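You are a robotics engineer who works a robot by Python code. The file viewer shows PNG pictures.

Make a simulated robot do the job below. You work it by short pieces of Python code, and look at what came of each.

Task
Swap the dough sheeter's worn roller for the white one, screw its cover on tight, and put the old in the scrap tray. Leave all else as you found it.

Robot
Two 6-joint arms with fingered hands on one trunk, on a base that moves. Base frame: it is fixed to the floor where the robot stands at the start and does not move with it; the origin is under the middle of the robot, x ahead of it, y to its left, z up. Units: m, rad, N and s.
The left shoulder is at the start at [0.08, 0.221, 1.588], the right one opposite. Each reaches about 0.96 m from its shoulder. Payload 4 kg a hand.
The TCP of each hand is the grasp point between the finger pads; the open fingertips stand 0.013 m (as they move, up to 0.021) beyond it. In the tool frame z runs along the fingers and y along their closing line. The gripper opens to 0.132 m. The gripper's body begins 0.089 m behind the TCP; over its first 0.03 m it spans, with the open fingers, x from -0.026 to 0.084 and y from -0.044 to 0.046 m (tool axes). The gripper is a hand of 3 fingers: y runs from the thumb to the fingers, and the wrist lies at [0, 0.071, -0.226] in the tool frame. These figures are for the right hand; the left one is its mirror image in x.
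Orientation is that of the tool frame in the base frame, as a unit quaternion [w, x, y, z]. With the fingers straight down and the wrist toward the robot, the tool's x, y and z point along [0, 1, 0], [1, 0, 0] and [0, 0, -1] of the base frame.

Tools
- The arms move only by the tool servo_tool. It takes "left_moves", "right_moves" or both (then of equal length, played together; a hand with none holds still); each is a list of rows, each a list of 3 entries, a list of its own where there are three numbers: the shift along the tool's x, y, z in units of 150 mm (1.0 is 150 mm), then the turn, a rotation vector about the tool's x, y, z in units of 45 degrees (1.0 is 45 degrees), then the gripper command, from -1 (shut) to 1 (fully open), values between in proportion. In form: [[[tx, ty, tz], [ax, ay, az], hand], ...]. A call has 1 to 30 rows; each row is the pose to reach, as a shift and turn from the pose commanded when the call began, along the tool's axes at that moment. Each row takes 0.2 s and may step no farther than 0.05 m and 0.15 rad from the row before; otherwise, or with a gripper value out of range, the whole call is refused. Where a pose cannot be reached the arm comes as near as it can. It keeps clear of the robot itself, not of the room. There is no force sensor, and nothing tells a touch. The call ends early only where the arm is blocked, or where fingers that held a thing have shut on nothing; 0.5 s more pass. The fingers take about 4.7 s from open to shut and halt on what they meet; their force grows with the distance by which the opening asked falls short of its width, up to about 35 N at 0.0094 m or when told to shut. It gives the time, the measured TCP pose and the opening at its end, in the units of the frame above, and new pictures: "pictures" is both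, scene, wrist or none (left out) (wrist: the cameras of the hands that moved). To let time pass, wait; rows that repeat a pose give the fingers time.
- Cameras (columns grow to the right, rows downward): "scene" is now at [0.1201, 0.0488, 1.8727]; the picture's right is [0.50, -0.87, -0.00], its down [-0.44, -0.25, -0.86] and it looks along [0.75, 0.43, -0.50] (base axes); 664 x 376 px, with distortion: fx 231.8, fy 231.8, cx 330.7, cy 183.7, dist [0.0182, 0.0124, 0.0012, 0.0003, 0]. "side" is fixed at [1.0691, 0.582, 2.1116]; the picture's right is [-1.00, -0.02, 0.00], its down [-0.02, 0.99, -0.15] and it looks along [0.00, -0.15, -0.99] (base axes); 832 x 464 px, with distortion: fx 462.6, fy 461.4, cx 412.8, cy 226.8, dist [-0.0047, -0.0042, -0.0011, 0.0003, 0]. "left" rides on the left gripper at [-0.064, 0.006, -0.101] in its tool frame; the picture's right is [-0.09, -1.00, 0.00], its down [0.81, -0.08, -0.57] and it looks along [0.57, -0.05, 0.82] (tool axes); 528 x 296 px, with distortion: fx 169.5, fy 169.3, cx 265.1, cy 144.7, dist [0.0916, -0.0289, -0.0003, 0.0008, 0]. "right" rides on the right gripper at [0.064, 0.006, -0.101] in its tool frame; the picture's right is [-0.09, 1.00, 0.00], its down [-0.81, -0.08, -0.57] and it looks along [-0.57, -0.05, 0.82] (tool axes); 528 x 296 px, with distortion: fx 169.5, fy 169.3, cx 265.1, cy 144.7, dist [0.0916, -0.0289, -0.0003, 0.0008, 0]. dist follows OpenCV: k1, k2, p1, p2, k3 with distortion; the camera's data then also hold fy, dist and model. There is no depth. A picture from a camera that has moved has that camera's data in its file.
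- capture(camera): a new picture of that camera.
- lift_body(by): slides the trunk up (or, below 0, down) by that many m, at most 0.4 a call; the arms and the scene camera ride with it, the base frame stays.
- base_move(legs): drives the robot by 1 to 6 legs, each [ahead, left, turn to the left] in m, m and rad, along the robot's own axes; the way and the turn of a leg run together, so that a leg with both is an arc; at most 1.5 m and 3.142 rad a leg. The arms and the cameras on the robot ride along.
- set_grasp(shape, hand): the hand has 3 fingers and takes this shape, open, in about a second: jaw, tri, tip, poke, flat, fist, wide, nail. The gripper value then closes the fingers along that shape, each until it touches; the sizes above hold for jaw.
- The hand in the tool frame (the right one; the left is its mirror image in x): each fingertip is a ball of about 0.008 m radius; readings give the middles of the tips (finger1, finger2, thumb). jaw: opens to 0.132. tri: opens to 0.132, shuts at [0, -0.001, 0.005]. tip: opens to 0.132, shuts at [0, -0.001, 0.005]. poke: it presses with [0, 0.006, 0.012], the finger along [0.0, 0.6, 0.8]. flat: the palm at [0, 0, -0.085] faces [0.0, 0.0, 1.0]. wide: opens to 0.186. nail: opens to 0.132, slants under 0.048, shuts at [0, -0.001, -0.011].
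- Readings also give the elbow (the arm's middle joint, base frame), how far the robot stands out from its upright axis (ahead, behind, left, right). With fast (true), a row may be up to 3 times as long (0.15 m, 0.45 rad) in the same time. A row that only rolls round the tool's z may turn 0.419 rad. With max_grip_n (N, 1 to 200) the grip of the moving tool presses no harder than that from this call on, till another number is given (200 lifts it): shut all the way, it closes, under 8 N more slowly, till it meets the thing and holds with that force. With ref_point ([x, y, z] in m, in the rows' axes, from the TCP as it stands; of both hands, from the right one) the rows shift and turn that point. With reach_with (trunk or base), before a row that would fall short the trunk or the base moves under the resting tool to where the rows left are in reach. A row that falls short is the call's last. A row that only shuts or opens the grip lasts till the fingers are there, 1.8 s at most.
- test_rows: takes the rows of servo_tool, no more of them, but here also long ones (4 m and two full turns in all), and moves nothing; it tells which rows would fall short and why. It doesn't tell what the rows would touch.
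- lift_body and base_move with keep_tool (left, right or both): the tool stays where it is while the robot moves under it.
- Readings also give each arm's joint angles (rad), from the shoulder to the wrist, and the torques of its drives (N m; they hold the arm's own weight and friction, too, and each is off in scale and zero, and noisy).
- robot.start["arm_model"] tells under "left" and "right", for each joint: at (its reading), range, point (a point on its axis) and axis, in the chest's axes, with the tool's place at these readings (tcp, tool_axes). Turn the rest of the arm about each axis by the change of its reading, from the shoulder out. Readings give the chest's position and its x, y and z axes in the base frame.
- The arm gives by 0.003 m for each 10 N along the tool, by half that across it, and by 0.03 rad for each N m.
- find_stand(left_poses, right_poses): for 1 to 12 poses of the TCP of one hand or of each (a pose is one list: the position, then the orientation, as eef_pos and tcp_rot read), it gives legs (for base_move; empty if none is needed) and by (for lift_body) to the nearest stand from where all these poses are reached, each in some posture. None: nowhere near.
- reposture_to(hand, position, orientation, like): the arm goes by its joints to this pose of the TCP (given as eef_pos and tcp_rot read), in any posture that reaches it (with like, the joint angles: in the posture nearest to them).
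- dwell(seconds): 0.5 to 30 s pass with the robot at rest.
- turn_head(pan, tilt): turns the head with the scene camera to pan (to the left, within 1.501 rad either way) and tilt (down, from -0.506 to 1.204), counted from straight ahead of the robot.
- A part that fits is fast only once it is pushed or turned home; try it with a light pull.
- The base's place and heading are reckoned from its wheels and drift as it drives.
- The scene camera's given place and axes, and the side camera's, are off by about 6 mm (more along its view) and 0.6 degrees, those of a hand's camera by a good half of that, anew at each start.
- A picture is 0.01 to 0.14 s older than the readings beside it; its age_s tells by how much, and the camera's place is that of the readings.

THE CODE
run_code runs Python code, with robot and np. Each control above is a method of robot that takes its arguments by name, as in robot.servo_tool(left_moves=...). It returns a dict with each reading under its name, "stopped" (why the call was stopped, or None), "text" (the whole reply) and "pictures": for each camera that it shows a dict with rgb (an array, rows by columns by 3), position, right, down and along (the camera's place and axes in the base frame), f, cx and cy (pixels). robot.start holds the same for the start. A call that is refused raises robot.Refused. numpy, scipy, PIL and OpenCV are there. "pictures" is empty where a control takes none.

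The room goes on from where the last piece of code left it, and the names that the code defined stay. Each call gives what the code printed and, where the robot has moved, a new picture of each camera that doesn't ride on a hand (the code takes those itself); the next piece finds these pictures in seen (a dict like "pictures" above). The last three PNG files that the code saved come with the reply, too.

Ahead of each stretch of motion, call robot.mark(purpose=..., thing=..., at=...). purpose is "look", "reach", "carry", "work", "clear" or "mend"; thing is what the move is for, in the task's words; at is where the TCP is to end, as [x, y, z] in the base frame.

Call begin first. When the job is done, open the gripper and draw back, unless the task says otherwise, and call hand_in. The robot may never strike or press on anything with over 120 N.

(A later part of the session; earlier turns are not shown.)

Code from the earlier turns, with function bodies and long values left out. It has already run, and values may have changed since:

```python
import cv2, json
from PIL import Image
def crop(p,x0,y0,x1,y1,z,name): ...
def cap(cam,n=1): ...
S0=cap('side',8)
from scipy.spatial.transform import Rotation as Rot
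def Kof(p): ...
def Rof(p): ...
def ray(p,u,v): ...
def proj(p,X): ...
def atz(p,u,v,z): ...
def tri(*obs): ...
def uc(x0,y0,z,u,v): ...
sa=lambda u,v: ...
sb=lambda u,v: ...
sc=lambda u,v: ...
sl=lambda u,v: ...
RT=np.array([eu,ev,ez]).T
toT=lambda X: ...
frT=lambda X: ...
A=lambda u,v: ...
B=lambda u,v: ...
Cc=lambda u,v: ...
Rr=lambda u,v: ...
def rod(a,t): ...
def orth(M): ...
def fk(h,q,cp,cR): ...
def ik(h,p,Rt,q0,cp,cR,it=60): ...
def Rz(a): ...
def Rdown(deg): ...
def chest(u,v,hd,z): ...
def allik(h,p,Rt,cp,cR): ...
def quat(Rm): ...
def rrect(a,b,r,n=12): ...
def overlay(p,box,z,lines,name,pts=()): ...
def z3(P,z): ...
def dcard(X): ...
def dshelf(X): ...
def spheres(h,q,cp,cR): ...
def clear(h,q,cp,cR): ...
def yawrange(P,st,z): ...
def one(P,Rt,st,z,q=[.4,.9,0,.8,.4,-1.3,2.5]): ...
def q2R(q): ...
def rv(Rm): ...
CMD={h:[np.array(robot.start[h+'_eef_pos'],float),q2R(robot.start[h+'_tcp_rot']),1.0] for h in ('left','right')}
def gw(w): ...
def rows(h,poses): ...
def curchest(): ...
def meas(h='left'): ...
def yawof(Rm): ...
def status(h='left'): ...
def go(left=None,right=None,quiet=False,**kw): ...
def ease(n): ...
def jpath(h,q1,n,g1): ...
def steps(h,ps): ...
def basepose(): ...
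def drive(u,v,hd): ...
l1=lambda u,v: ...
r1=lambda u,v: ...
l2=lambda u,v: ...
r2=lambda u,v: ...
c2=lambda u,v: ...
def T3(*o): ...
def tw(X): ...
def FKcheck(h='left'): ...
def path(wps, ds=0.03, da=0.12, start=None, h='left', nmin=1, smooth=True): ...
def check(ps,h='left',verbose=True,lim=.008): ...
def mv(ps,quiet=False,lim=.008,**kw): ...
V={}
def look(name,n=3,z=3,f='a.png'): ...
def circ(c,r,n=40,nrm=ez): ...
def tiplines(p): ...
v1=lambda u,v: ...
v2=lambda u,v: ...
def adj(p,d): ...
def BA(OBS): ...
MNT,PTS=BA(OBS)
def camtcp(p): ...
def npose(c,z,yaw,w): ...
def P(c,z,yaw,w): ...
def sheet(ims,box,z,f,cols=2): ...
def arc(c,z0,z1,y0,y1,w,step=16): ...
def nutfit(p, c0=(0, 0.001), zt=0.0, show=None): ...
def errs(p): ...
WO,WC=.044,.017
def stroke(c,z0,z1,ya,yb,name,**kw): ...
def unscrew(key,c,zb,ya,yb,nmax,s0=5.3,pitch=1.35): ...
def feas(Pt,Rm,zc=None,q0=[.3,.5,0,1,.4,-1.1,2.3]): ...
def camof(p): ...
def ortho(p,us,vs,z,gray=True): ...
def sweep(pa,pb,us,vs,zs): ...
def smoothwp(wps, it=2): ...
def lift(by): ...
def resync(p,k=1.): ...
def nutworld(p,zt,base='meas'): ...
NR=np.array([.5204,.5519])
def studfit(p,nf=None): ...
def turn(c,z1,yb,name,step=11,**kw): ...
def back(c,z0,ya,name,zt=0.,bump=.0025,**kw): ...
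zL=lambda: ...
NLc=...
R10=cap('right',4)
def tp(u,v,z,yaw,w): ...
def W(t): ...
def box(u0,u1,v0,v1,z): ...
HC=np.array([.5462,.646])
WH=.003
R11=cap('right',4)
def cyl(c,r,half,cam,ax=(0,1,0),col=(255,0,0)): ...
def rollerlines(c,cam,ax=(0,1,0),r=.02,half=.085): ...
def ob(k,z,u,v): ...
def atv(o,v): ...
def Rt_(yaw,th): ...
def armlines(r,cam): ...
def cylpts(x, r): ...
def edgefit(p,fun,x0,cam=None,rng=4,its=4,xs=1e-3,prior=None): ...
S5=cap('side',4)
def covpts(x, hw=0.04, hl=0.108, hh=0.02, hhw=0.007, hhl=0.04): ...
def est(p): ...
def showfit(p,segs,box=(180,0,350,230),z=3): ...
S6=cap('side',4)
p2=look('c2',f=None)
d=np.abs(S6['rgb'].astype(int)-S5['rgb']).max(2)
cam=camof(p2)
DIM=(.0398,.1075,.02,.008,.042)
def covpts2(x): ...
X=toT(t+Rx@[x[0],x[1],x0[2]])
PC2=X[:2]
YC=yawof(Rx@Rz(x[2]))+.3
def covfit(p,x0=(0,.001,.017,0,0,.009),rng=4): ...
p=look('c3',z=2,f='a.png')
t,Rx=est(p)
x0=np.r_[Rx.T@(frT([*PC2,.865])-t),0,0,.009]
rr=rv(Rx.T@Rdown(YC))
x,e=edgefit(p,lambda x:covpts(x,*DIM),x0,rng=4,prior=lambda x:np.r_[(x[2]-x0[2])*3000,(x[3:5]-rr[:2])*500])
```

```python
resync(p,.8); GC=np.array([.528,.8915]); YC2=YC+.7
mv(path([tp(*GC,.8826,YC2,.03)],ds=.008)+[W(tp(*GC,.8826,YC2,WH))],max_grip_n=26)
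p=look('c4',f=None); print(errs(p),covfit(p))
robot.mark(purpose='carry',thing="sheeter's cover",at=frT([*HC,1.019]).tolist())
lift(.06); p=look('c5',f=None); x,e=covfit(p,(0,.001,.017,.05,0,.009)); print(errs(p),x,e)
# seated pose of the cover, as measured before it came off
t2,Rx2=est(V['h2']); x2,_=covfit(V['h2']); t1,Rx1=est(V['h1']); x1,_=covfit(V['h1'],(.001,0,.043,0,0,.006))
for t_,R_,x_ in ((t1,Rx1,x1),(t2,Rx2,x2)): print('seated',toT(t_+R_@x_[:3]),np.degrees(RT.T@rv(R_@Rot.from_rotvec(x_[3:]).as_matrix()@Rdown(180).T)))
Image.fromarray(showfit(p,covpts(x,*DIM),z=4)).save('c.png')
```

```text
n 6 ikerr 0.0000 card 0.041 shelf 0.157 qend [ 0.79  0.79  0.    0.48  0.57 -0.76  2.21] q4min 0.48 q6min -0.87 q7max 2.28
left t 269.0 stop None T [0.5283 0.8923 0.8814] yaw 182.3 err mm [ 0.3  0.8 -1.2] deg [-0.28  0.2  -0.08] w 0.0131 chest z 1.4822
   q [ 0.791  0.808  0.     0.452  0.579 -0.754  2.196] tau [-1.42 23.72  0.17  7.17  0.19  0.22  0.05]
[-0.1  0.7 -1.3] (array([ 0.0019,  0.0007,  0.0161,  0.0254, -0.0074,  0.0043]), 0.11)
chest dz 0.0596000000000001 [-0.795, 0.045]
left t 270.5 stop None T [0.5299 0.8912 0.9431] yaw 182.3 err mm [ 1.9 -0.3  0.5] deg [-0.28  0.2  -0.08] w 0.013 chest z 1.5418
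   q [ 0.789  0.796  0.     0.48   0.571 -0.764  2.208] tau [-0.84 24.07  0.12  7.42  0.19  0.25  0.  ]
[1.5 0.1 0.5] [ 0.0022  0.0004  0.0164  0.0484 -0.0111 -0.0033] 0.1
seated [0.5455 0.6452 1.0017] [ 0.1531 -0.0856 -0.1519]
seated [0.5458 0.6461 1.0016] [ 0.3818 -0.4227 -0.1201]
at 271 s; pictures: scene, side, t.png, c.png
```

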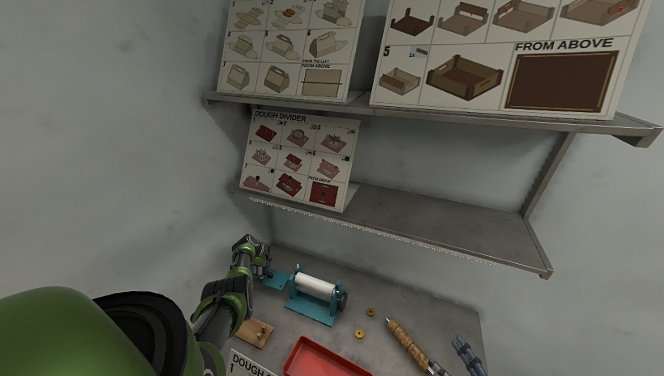

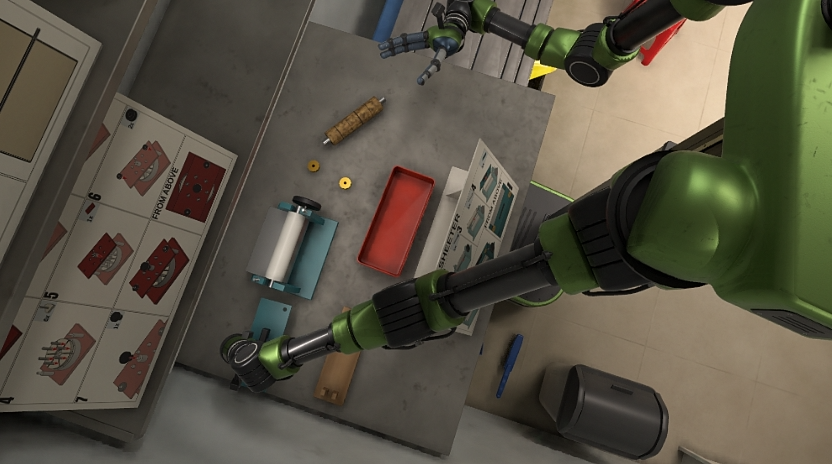

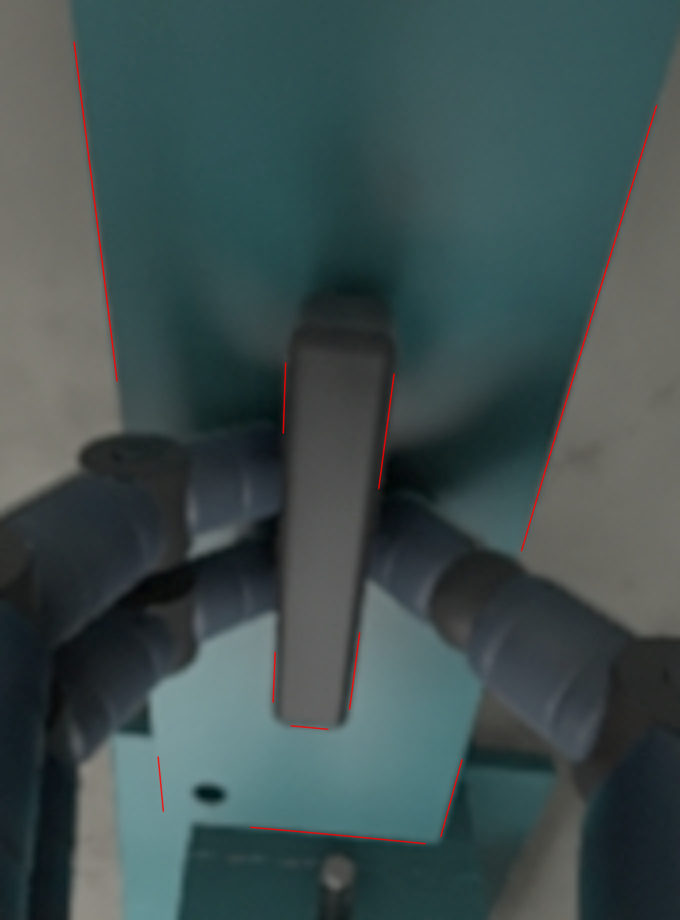

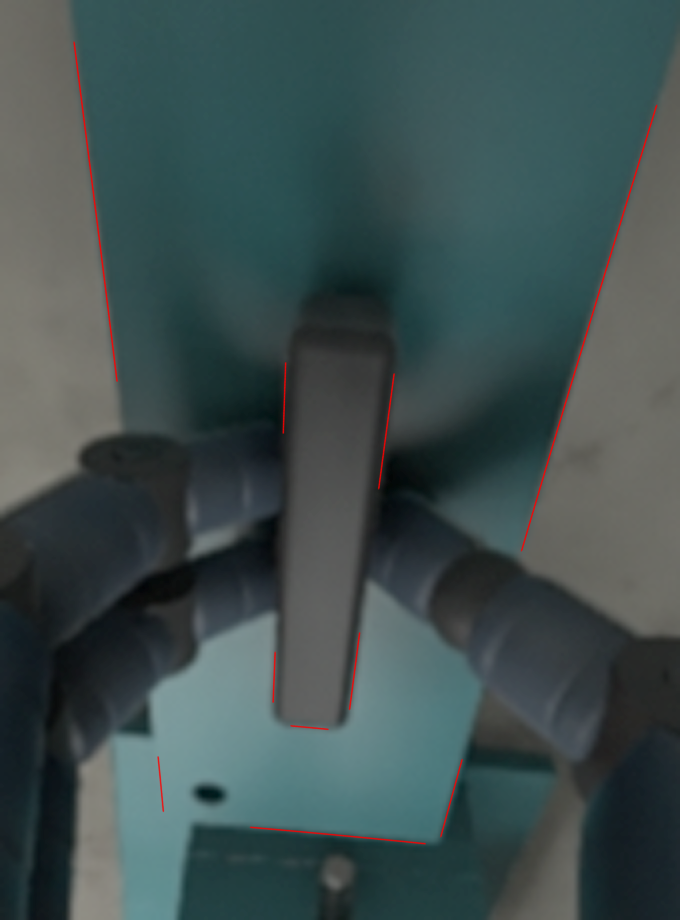

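```python
CS=np.array([.5458,.6460,1.0016]); RS=Rot.from_rotvec(RT@np.radians([.25,-.25,-.13])).as_matrix()@Rdown(180)
def covpose(x,d,g=WH):
    Rx=RS@Rot.from_rotvec(x[3:]).as_matrix().T; return (CS+np.array(d)-RT.T@Rx@x[:3],Rx,gw(g))
resync(p,.6); xc=x
mv(path(smoothwp([tp(.525,.892,1.03,181,WH),covpose(xc,[-.02,.235,.044]),covpose(xc,[-.012,.16,.040]),covpose(xc,[-.002,.02,.038]),covpose(xc,[0,0,.038]),covpose(xc,[0,0,.032])]),ds=.024))
p=look('c6',f=None); x,e=covfit(p,xc); t,Rx=est(p); print(errs(p),x,e,'cover off',toT(t+Rx@x[:3])-CS,np.degrees(RT.T@rv(Rx@Rot.from_rotvec(x[3:]).as_matrix()@RS.T)))
sheet([V['h3'],p],(0,0,528,296),2,'a.png',1); R20=cap('right',4); sheet([R11,R20],(215,80,315,170),8,'b.png',2)
S7=cap('side',4); sheet([S7],(240,185,345,305),8,'c.png',1)
```

```text
n 16 ikerr 0.0001 card 0.040 shelf 0.012 qend [ 0.39  0.42  0.    1.45  0.17 -1.24  2.88] q4min 0.60 q6min -1.26 q7max 2.88
left t 275.0 stop None T [0.5468 0.6478 1.0505] yaw 179.8 err mm [-0.2 -0.5  0.5] deg [-0.07 -0.05  0.15] w 0.0126 chest z 1.5428
   q [ 0.389  0.422  0.     1.449  0.175 -1.236  2.878] tau [-0.44 19.7   0.32  7.49  0.11  0.68 -0.07]
[-0.5 -0.4  0.3] [ 0.0018  0.0004  0.0163  0.0429 -0.0117  0.0011] 0.1 cover off [-0.0004  0.      0.0324] [-0.059   0.298  -0.1233]
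at 275 s; pictures: scene, side, a.png, b.png, c.png
```

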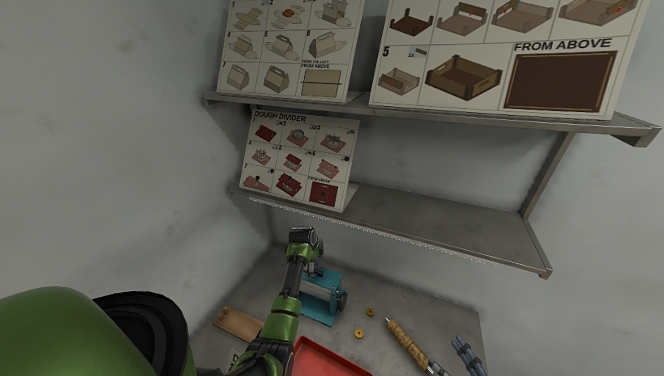

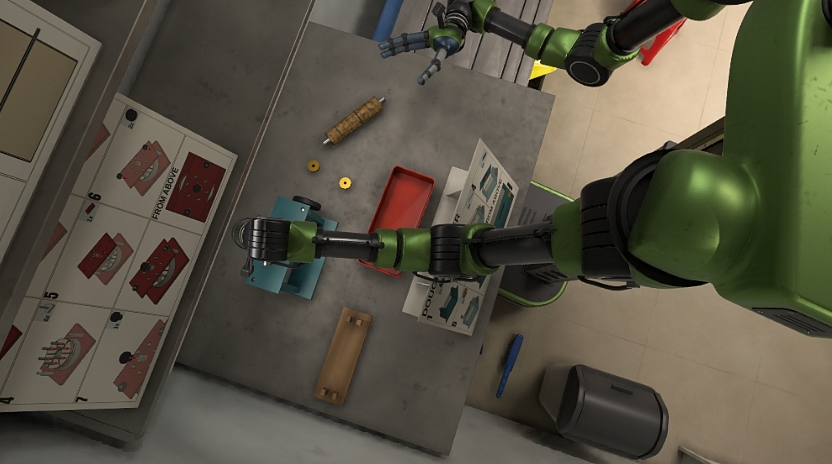

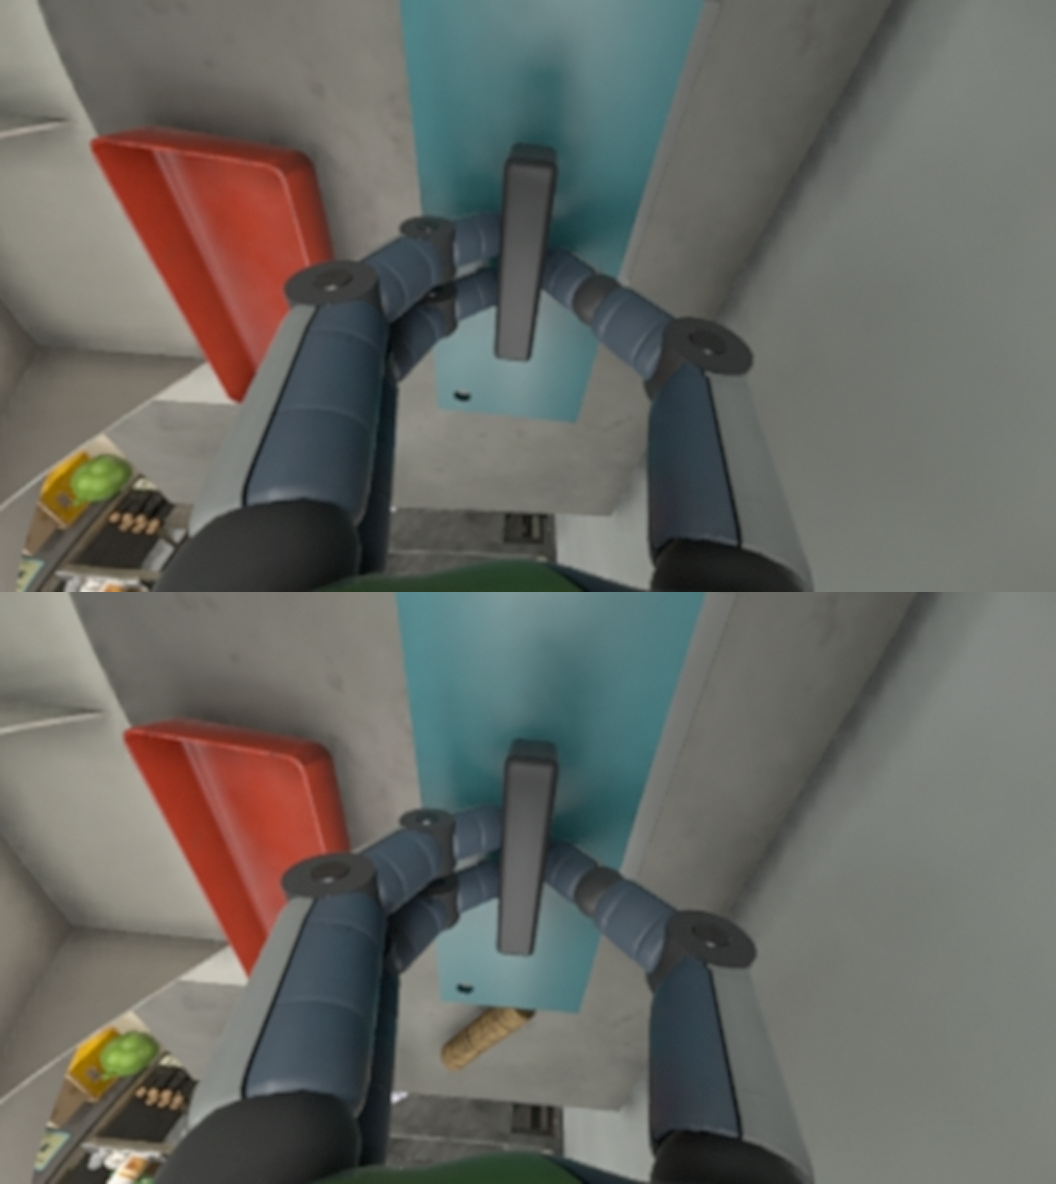

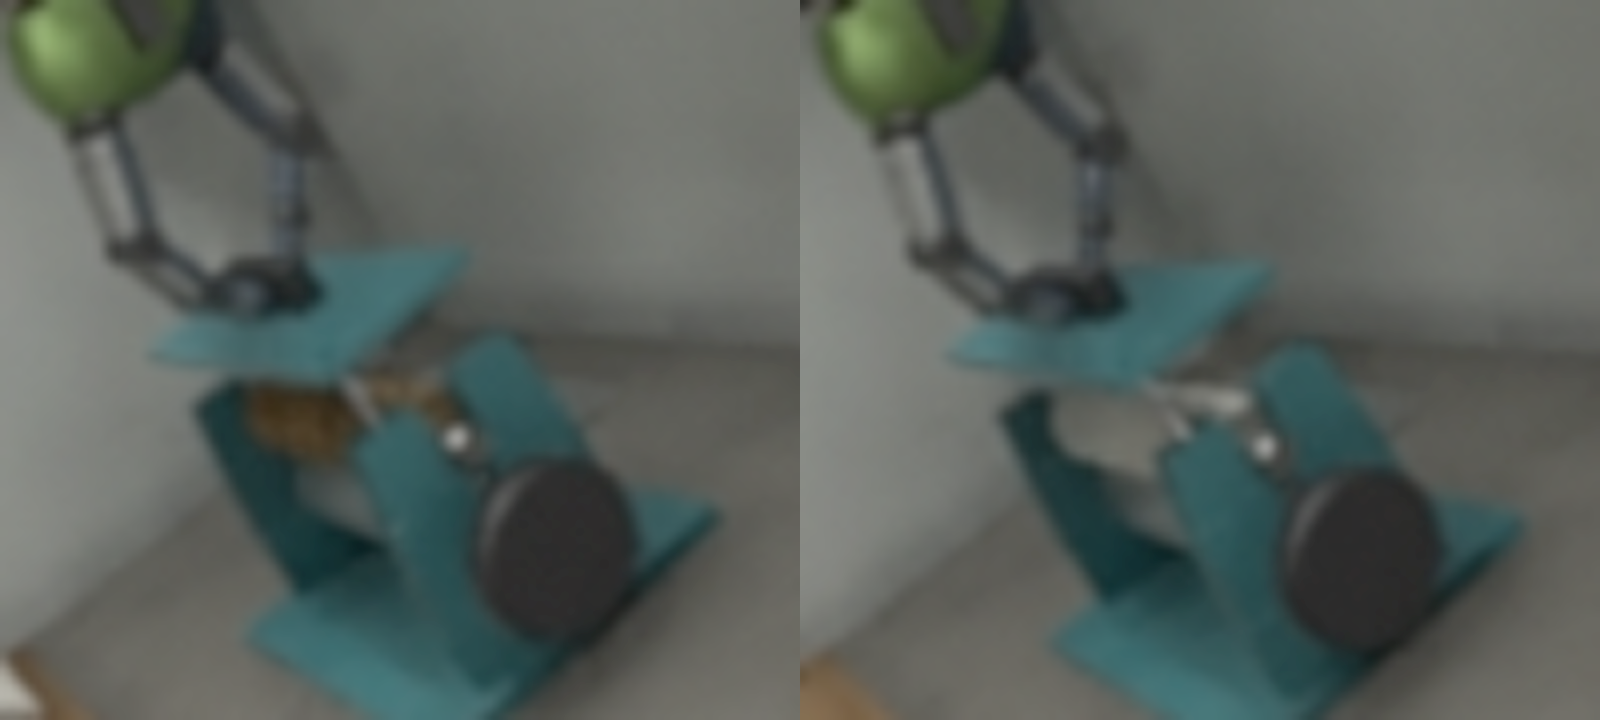

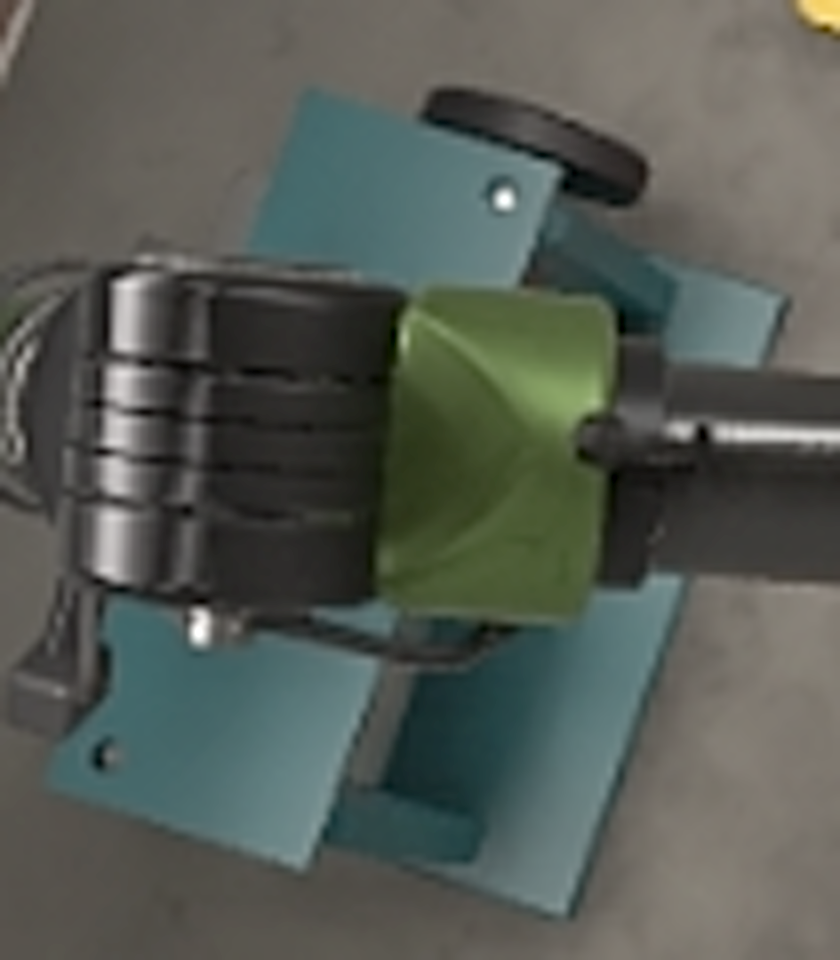

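```python
S7=cap('side',10); s7=adj(S7,MNT['side'])
def cen(im,u,v,f,r=3.2):
    yy,xx=np.mgrid[:im.shape[0],:im.shape[1]]
    for i in range(3):
        d=np.hypot(xx-u,yy-v); F=f(im.astype(float)); bg=np.median(F[(d>r)&(d<r+1.3)]); w=np.clip(F-bg,0,None)*(d<r); u,v=(w*xx).sum()/w.sum(),(w*yy).sum()/w.sum()
    return u,v
grey=lambda im:-(im[...,1]+im[...,2]-2*im[...,0])
for nm,(u,v),S_,c in (('R',uc(240,185,8,503,193),uc(230,170,5,368,202),NR),('L',uc(240,185,8,107,755),uc(230,170,5,125,548),NLc)):
    h=cen(S7['rgb'],u,v,grey); n=cen(S0['rgb'],*S_,lambda im:np.clip((im[...,0]-im[...,2])/(im[...,0]+im[...,2]+1),0,.3),r=9)
    print(nm,h,n,'hole',toT(atz(s7,*h,1.034)),'nut axis',toT(atz(s7,*n,1.012)),c)
print('stud R tip',toT(atz(s7,*cen(S5['rgb'],*uc(240,185,8,505,201),lambda im:np.clip(im[...,0],130,255),r=2.2),1.0215)))
ln=[(circ(frT([*c,1.034]),.0045),(255,0,0)) for c in (NR,NLc)]
cam=camof(V['c6']); i1=overlay(cam,(215,183,250,213),16,ln[:1],'t.png')
cam=camof(V['h2']); i2=overlay(cam,(215,183,250,213),16,[(circ(frT([*NR,1.0016]),.0045),(255,0,0))],'t.png')
Image.fromarray(np.hstack([i1,i2])).save('a.png')
```

```text
R (np.float64(302.7987616099071), np.float64(209.23219814241486)) (np.float64(303.7486287514765), np.float64(209.40115079301873)) hole [0.517 0.553 1.034] nut axis [0.5211 0.5502 1.012 ] [0.5204 0.5519]
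L (np.float64(252.98847262247838), np.float64(279.1440922190202)) (np.float64(254.0406048108951), np.float64(279.49766174786504)) hole [0.5704 0.7421 1.034 ] nut axis [0.5753 0.7436 1.012 ] [0.5729 0.7415]
stud R tip [0.521  0.5525 1.0215]
at 275 s; pictures: t.png, a.png
```

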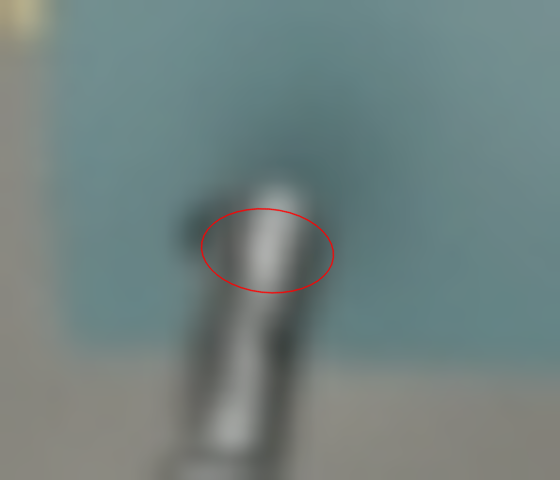

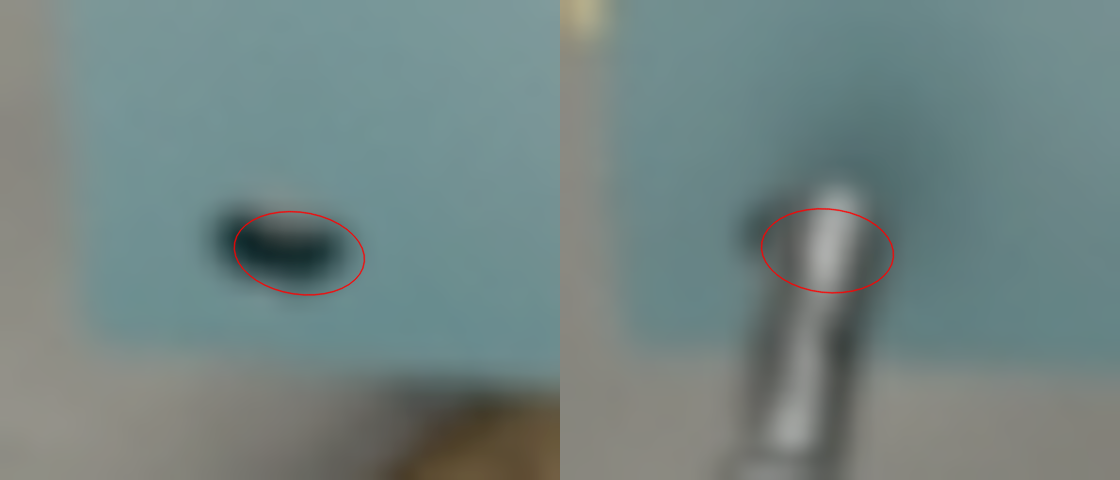

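```python
def rel(d,g=None,R_=None): return (CMD['left'][0]+RT@np.array(d,float),CMD['left'][1] if R_ is None else R_,CMD['left'][2] if g is None else gw(g))
def covstate(name):
    p=look(name,f=None); x,e=covfit(p,xc); t,Rx=est(p); off=toT(t+Rx@x[:3])-CS
    print(errs(p),x,e,'cover off',off,np.degrees(RT.T@rv(Rx@Rot.from_rotvec(x[3:]).as_matrix()@RS.T))); return p,x,off
mv([rel([.0017,0,-.001]),rel([.0017,0,-.003]),rel([.0017,0,-.0055]),rel([.0017,0,-.008]),rel([.0017,0,-.0105])])
p,x,off=covstate('c7')
S8=cap('side',4); sheet([S7,S8],(240,185,345,305),7,'c.png',2); sheet([V['c6'],p],(205,160,305,225),8,'a.png')
```

```text
n 5 ikerr 0.0000 card 0.040 shelf 0.015 qend [ 0.39  0.43  0.    1.41  0.18 -1.21  2.87] q4min 1.41 q6min -1.23 q7max 2.87
left t 276.3 stop None T [0.5479 0.6474 1.0397] yaw 179.8 err mm [-0.7 -0.9  0.2] deg [-0.07 -0.05  0.15] w 0.0127 chest z 1.5428
   q [ 0.391  0.421  0.     1.422  0.176 -1.208  2.873] tau [-0.88 18.79  0.45  7.77  0.1   0.61 -0.1 ]
[-2.2 -0.7  0. ] [ 0.002   0.0003  0.0164  0.0409 -0.0168  0.0033] 0.1 cover off [-0.0004 -0.0005  0.0216] [ 0.2757  0.4637 -0.2277]
at 276 s; pictures: scene, side, c.png, a.png
```

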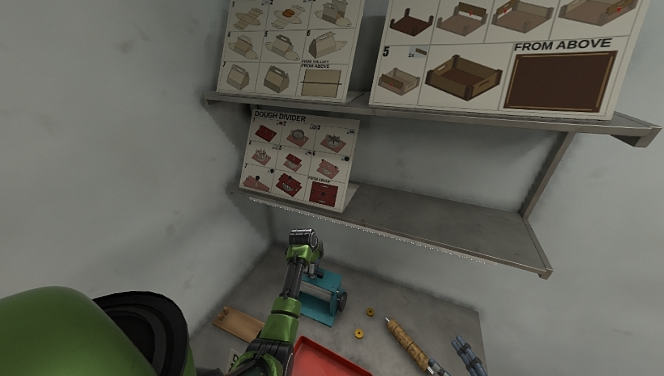

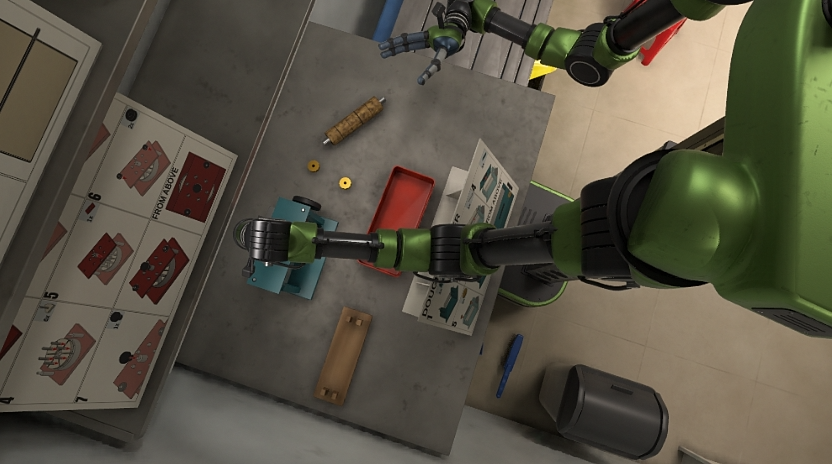

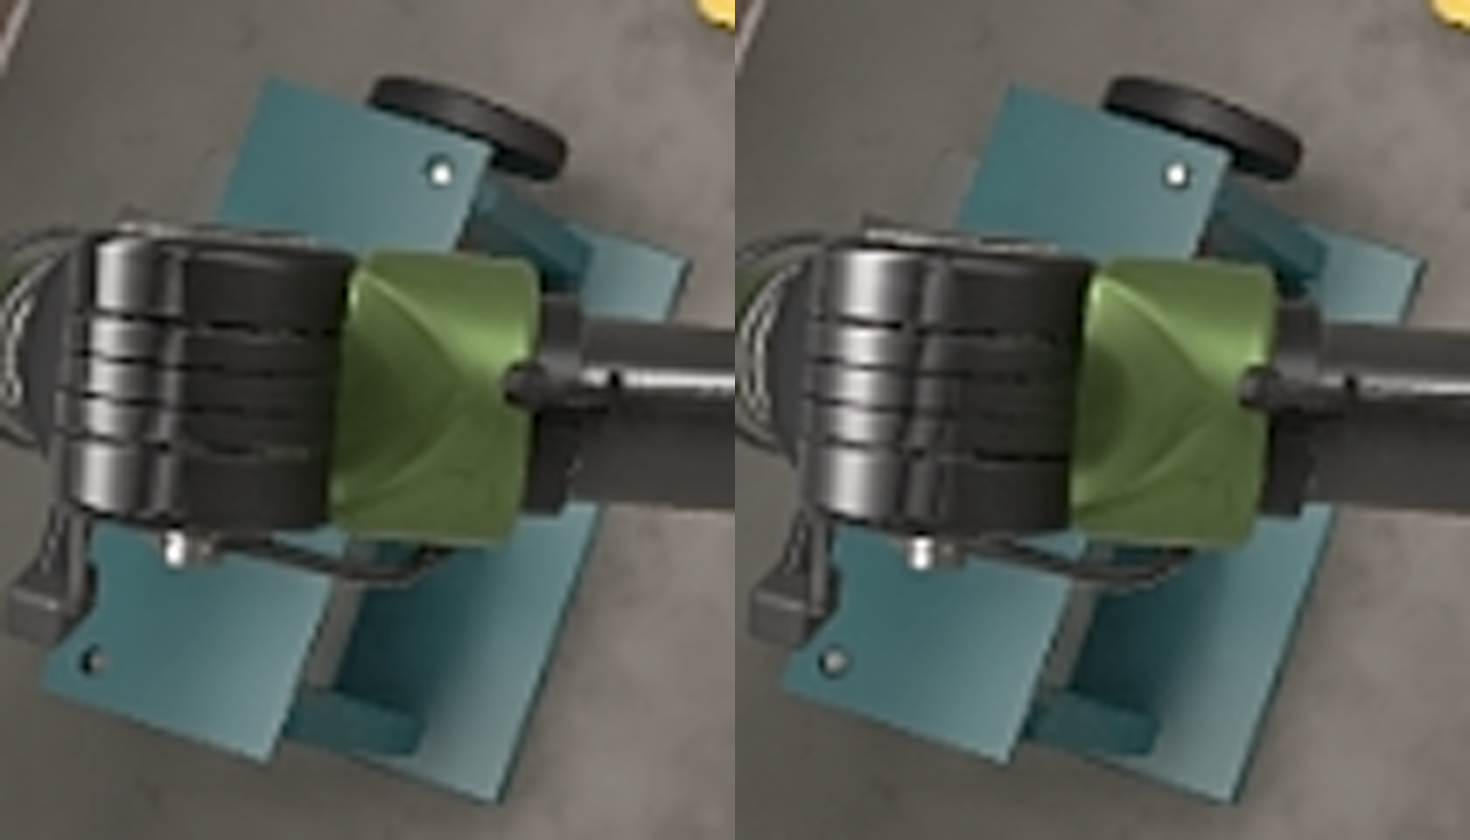

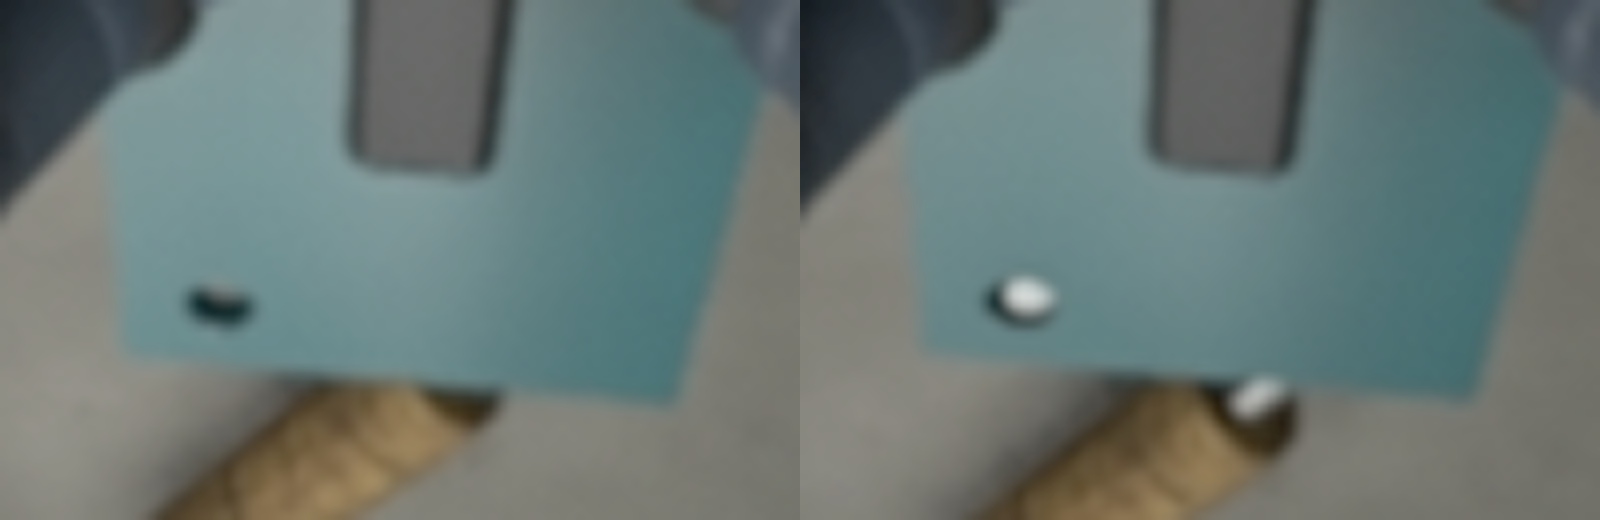

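```python
mv([rel([.0007,0,-.0238*t_]) for t_ in ease(7)])
p,x,off=covstate('c8')
sheet([V['h2'],p],(205,160,305,225),8,'a.png'); R21=cap('right',4); sheet([R10,R21],(225,95,305,175),9,'b.png',2)
```

```text
n 7 ikerr 0.0000 card 0.035 shelf 0.023 qend [ 0.39  0.42  0.    1.35  0.18 -1.15  2.85] q4min 1.35 q6min -1.20 q7max 2.87
left t 278.0 stop None T [0.5489 0.6479 1.0188] yaw 180.0 err mm [-0.4 -0.4  3.1] deg [-0.04 -0.21  0.31] w 0.0127 chest z 1.5429
   q [ 0.391  0.417  0.     1.36   0.183 -1.141  2.857] tau [ 0.42 17.32  0.32  6.51 -0.45  0.39 -0.27]
[-1.  -0.1  2.3] [ 0.0016  0.0005  0.0153  0.039  -0.0145 -0.0013] 0.18 cover off [0.0014 0.0005 0.0011] [0.1105 0.4153 0.129 ]
at 278 s; pictures: scene, side, a.png, b.png
```

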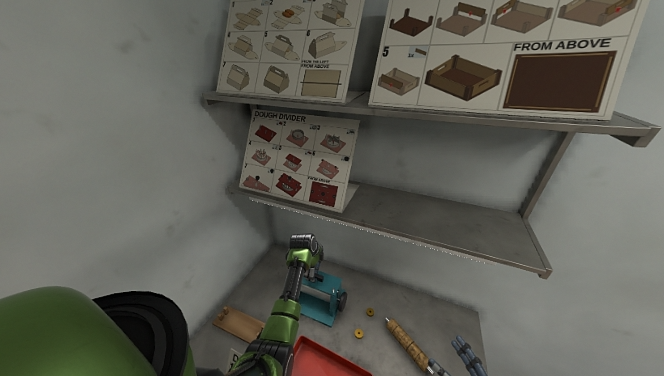

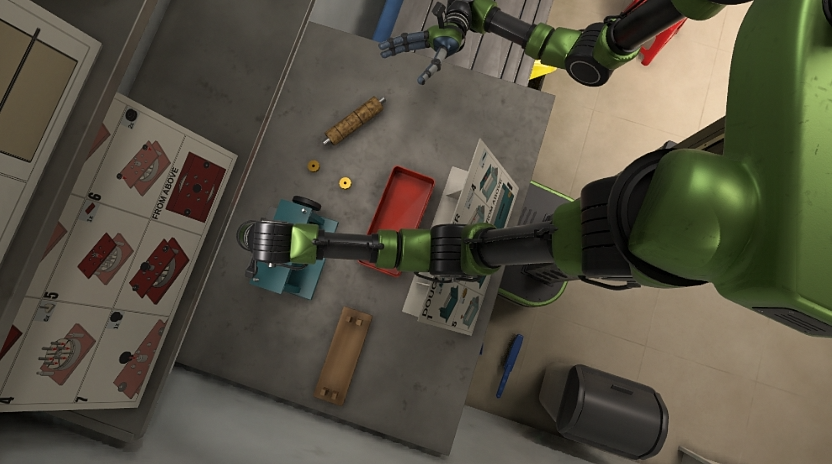

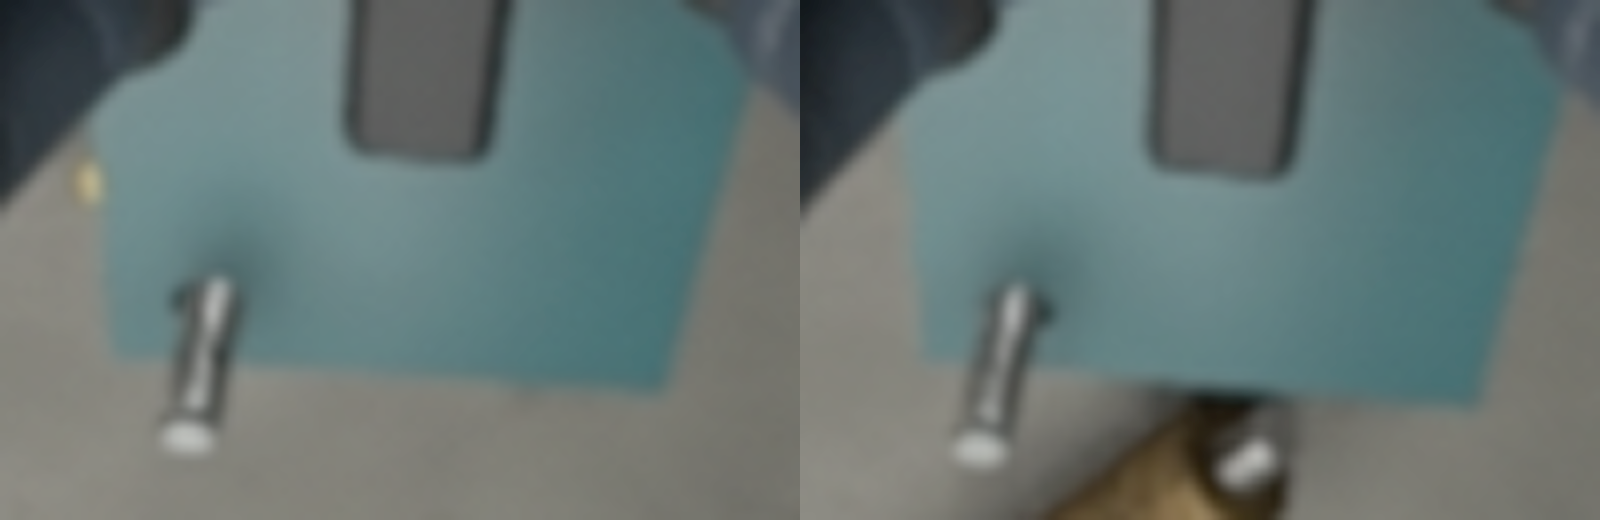

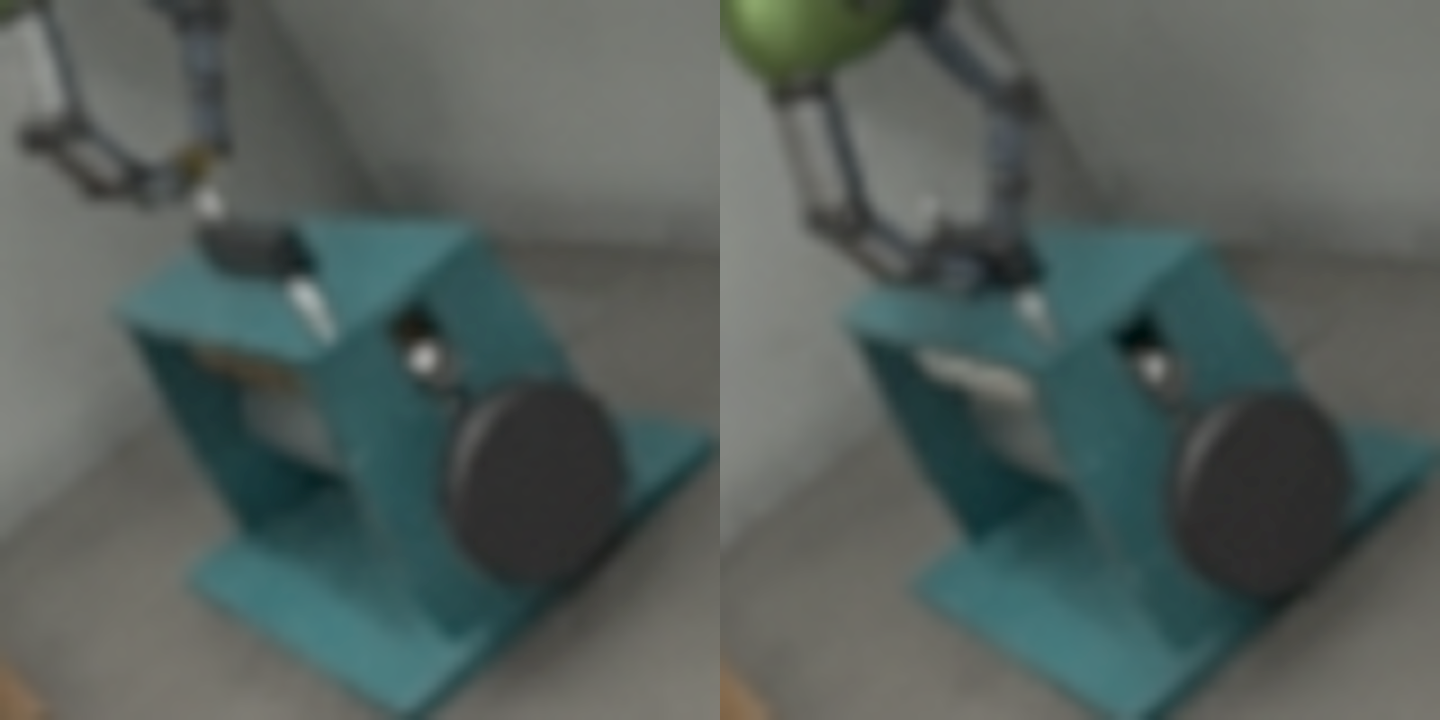

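```python
robot.mark(purpose='clear',thing="sheeter's cover",at=frT([*HC,1.045]).tolist())
mv([rel([0,0,0],.03),rel([0,0,.004],.04),rel([0,0,.016],WO),rel([-.001,0,.029],WO)],quiet=True)
p=look('c9',n=1,f=None); x,e=covfit(p,(.001,0,.043,.04,0,0)); t,Rx=est(p); print(errs(p),e,'cover off',toT(t+Rx@x[:3])-CS,np.degrees(RT.T@rv(Rx@Rot.from_rotvec(x[3:]).as_matrix()@RS.T)))
NLB,nf=nutworld(V['dn5'],-.0025); print(NLB,nf)
robot.mark(purpose='reach',thing="cover's left nut",at=frT(NLB).tolist())
mv(path(smoothwp([tp(.535,.60,1.055,170,.048),tp(.535,.52,1.052,155,.048),tp(.555,.415,1.04,137,.048),npose(NLB[:2],.95,135,.048),npose(NLB[:2],.896,135,.048)]),ds=.032))
p=look('n1',z=2,f='a.png'); zt=toT(est(p)[0])[2]-NLB[2]; print(errs(p),nutworld(p,zt))
```

```text
[-0.8 -1.4 -1.1] 0.1 cover off [ 0.0012  0.0012 -0.0002] [-0.3318  0.0453 -0.1168]
[0.5763 0.4112 0.8733] [-0.87  3.14 15.8  19.32]
n 13 ikerr 0.0000 card 0.028 shelf 0.018 qend [ 0.03  0.57  0.    0.75  0.59 -0.83  2.16] q4min 0.75 q6min -1.29 q7max 2.84
left t 284.2 stop None T [0.5784 0.4089 0.8947] yaw 135.3 err mm [ 0.9 -1.7 -1.3] deg [-0.1  -0.06  0.32] w 0.047 chest z 1.5416
   q [ 0.033  0.572  0.     0.737  0.59  -0.822  2.157] tau [-0.6  20.11  0.1   6.2   0.26  0.22 -0.06]
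[ 1.1 -1.1 -1.9] (array([0.5779, 0.4099, 0.8733]), array([ 0.24,  0.78, 15.85, 19.39]))
at 284 s; pictures: scene, side, a.png
```

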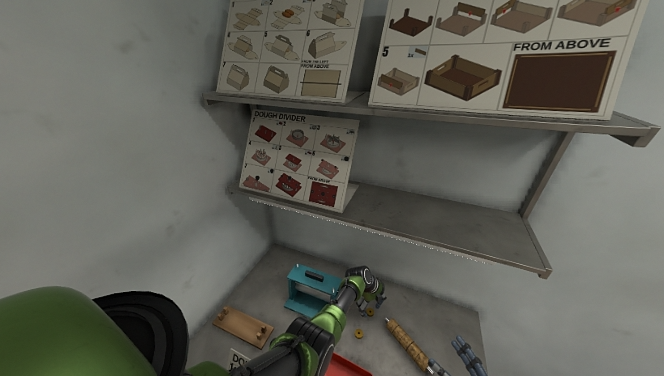

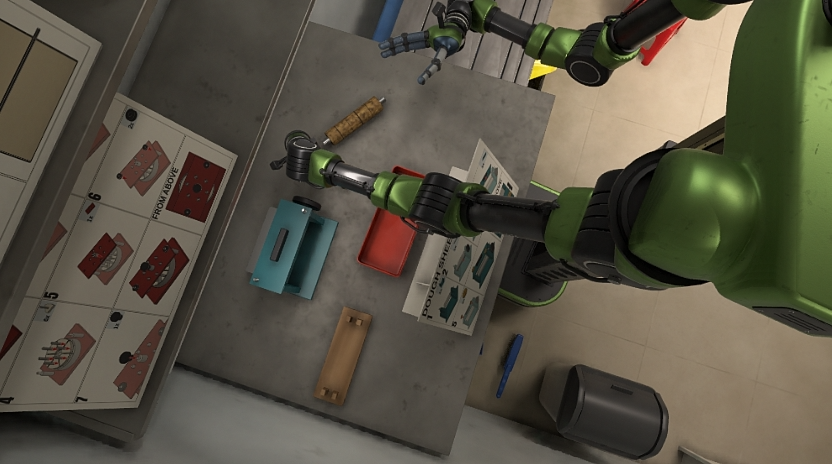

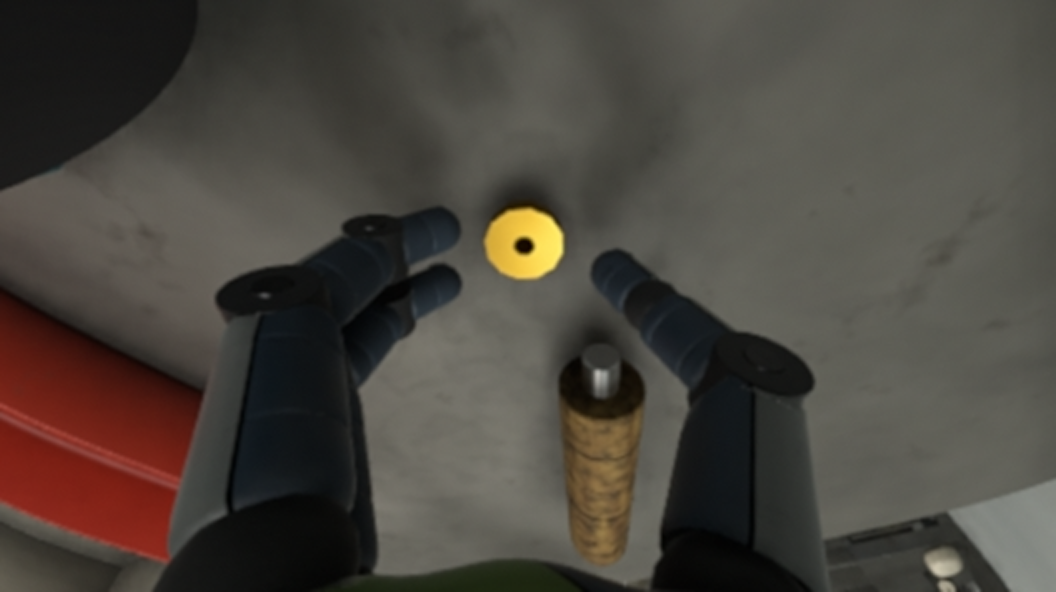

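```python
dz=.8737-toT(est(p)[0])[2]
mv([rel([.0003,0,dz*t_],WO) for t_ in ease(4)]+[rel([.0003,0,dz],WC)],max_grip_n=16)
p=look('n2',f=None); print(errs(p),nutfit(p),p['tips'])
robot.mark(purpose='carry',thing="cover's left nut",at=frT([*NLc,1.02]).tolist())
mv(path(smoothwp([npose(NLB[:2],.94,135,WC),npose([.55,.42],1.045,138,WC),npose([.525,.52],1.056,152,WC),npose([.535,.68],1.054,178,WC),npose(NLc,1.044,190,WC),npose(NLc,1.042,190,WC)]),ds=.028))
p=look('n3',f=None); print(errs(p),nutworld(p,0))
sheet([V['n2'],V['up2'],p],(215,75,315,175),6,'a.png',3); R22=cap('right',4); sheet([R10,R22],(225,95,305,175),9,'b.png',2)
```

```text
n 5 ikerr 0.0000 card 0.067 shelf 0.154 qend [ 0.04  0.62  0.    0.59  0.65 -0.75  2.07] q4min 0.59 q6min -0.82 q7max 2.14
left t 286.4 stop None T [0.5776 0.4117 0.8731] yaw 135.3 err mm [-0.2  1.1 -2.5] deg [-0.06  0.1   0.32] w 0.0253 chest z 1.5416
   q [ 0.037  0.621  0.     0.585  0.649 -0.742  2.07 ] tau [-1.49 19.53  0.08  5.49  0.27  0.13 -0.02]
[ 0.   0.8 -2. ] [ 1.53  2.12 15.85 16.72] [[-0.0119  0.0183  0.0034]
 [ 0.012   0.0192  0.0051]
 [ 0.0003 -0.0189  0.0035]]
n 19 ikerr 0.0001 card 0.026 shelf 0.012 qend [ 0.52  0.56  0.    1.2   0.16 -1.08  2.9 ] q4min 0.71 q6min -1.32 q7max 2.90
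left t 291.0 stop None T [0.5733 0.7439 1.0454] yaw 189.9 err mm [-0.8  1.7  3.4] deg [ 0.16  0.04 -0.05] w 0.0249 chest z 1.5422
   q [ 0.52   0.548  0.     1.222  0.155 -1.086  2.899] tau [-1.37 19.64  0.09  7.1  -0.11  0.53 -0.07]
[-1.1  2.1  2.6] (array([0.5711, 0.7425, 1.0446]), array([ 1.44,  2.19, 15.76, 19.66]))
at 291 s; pictures: scene, side, a.png, b.png
```

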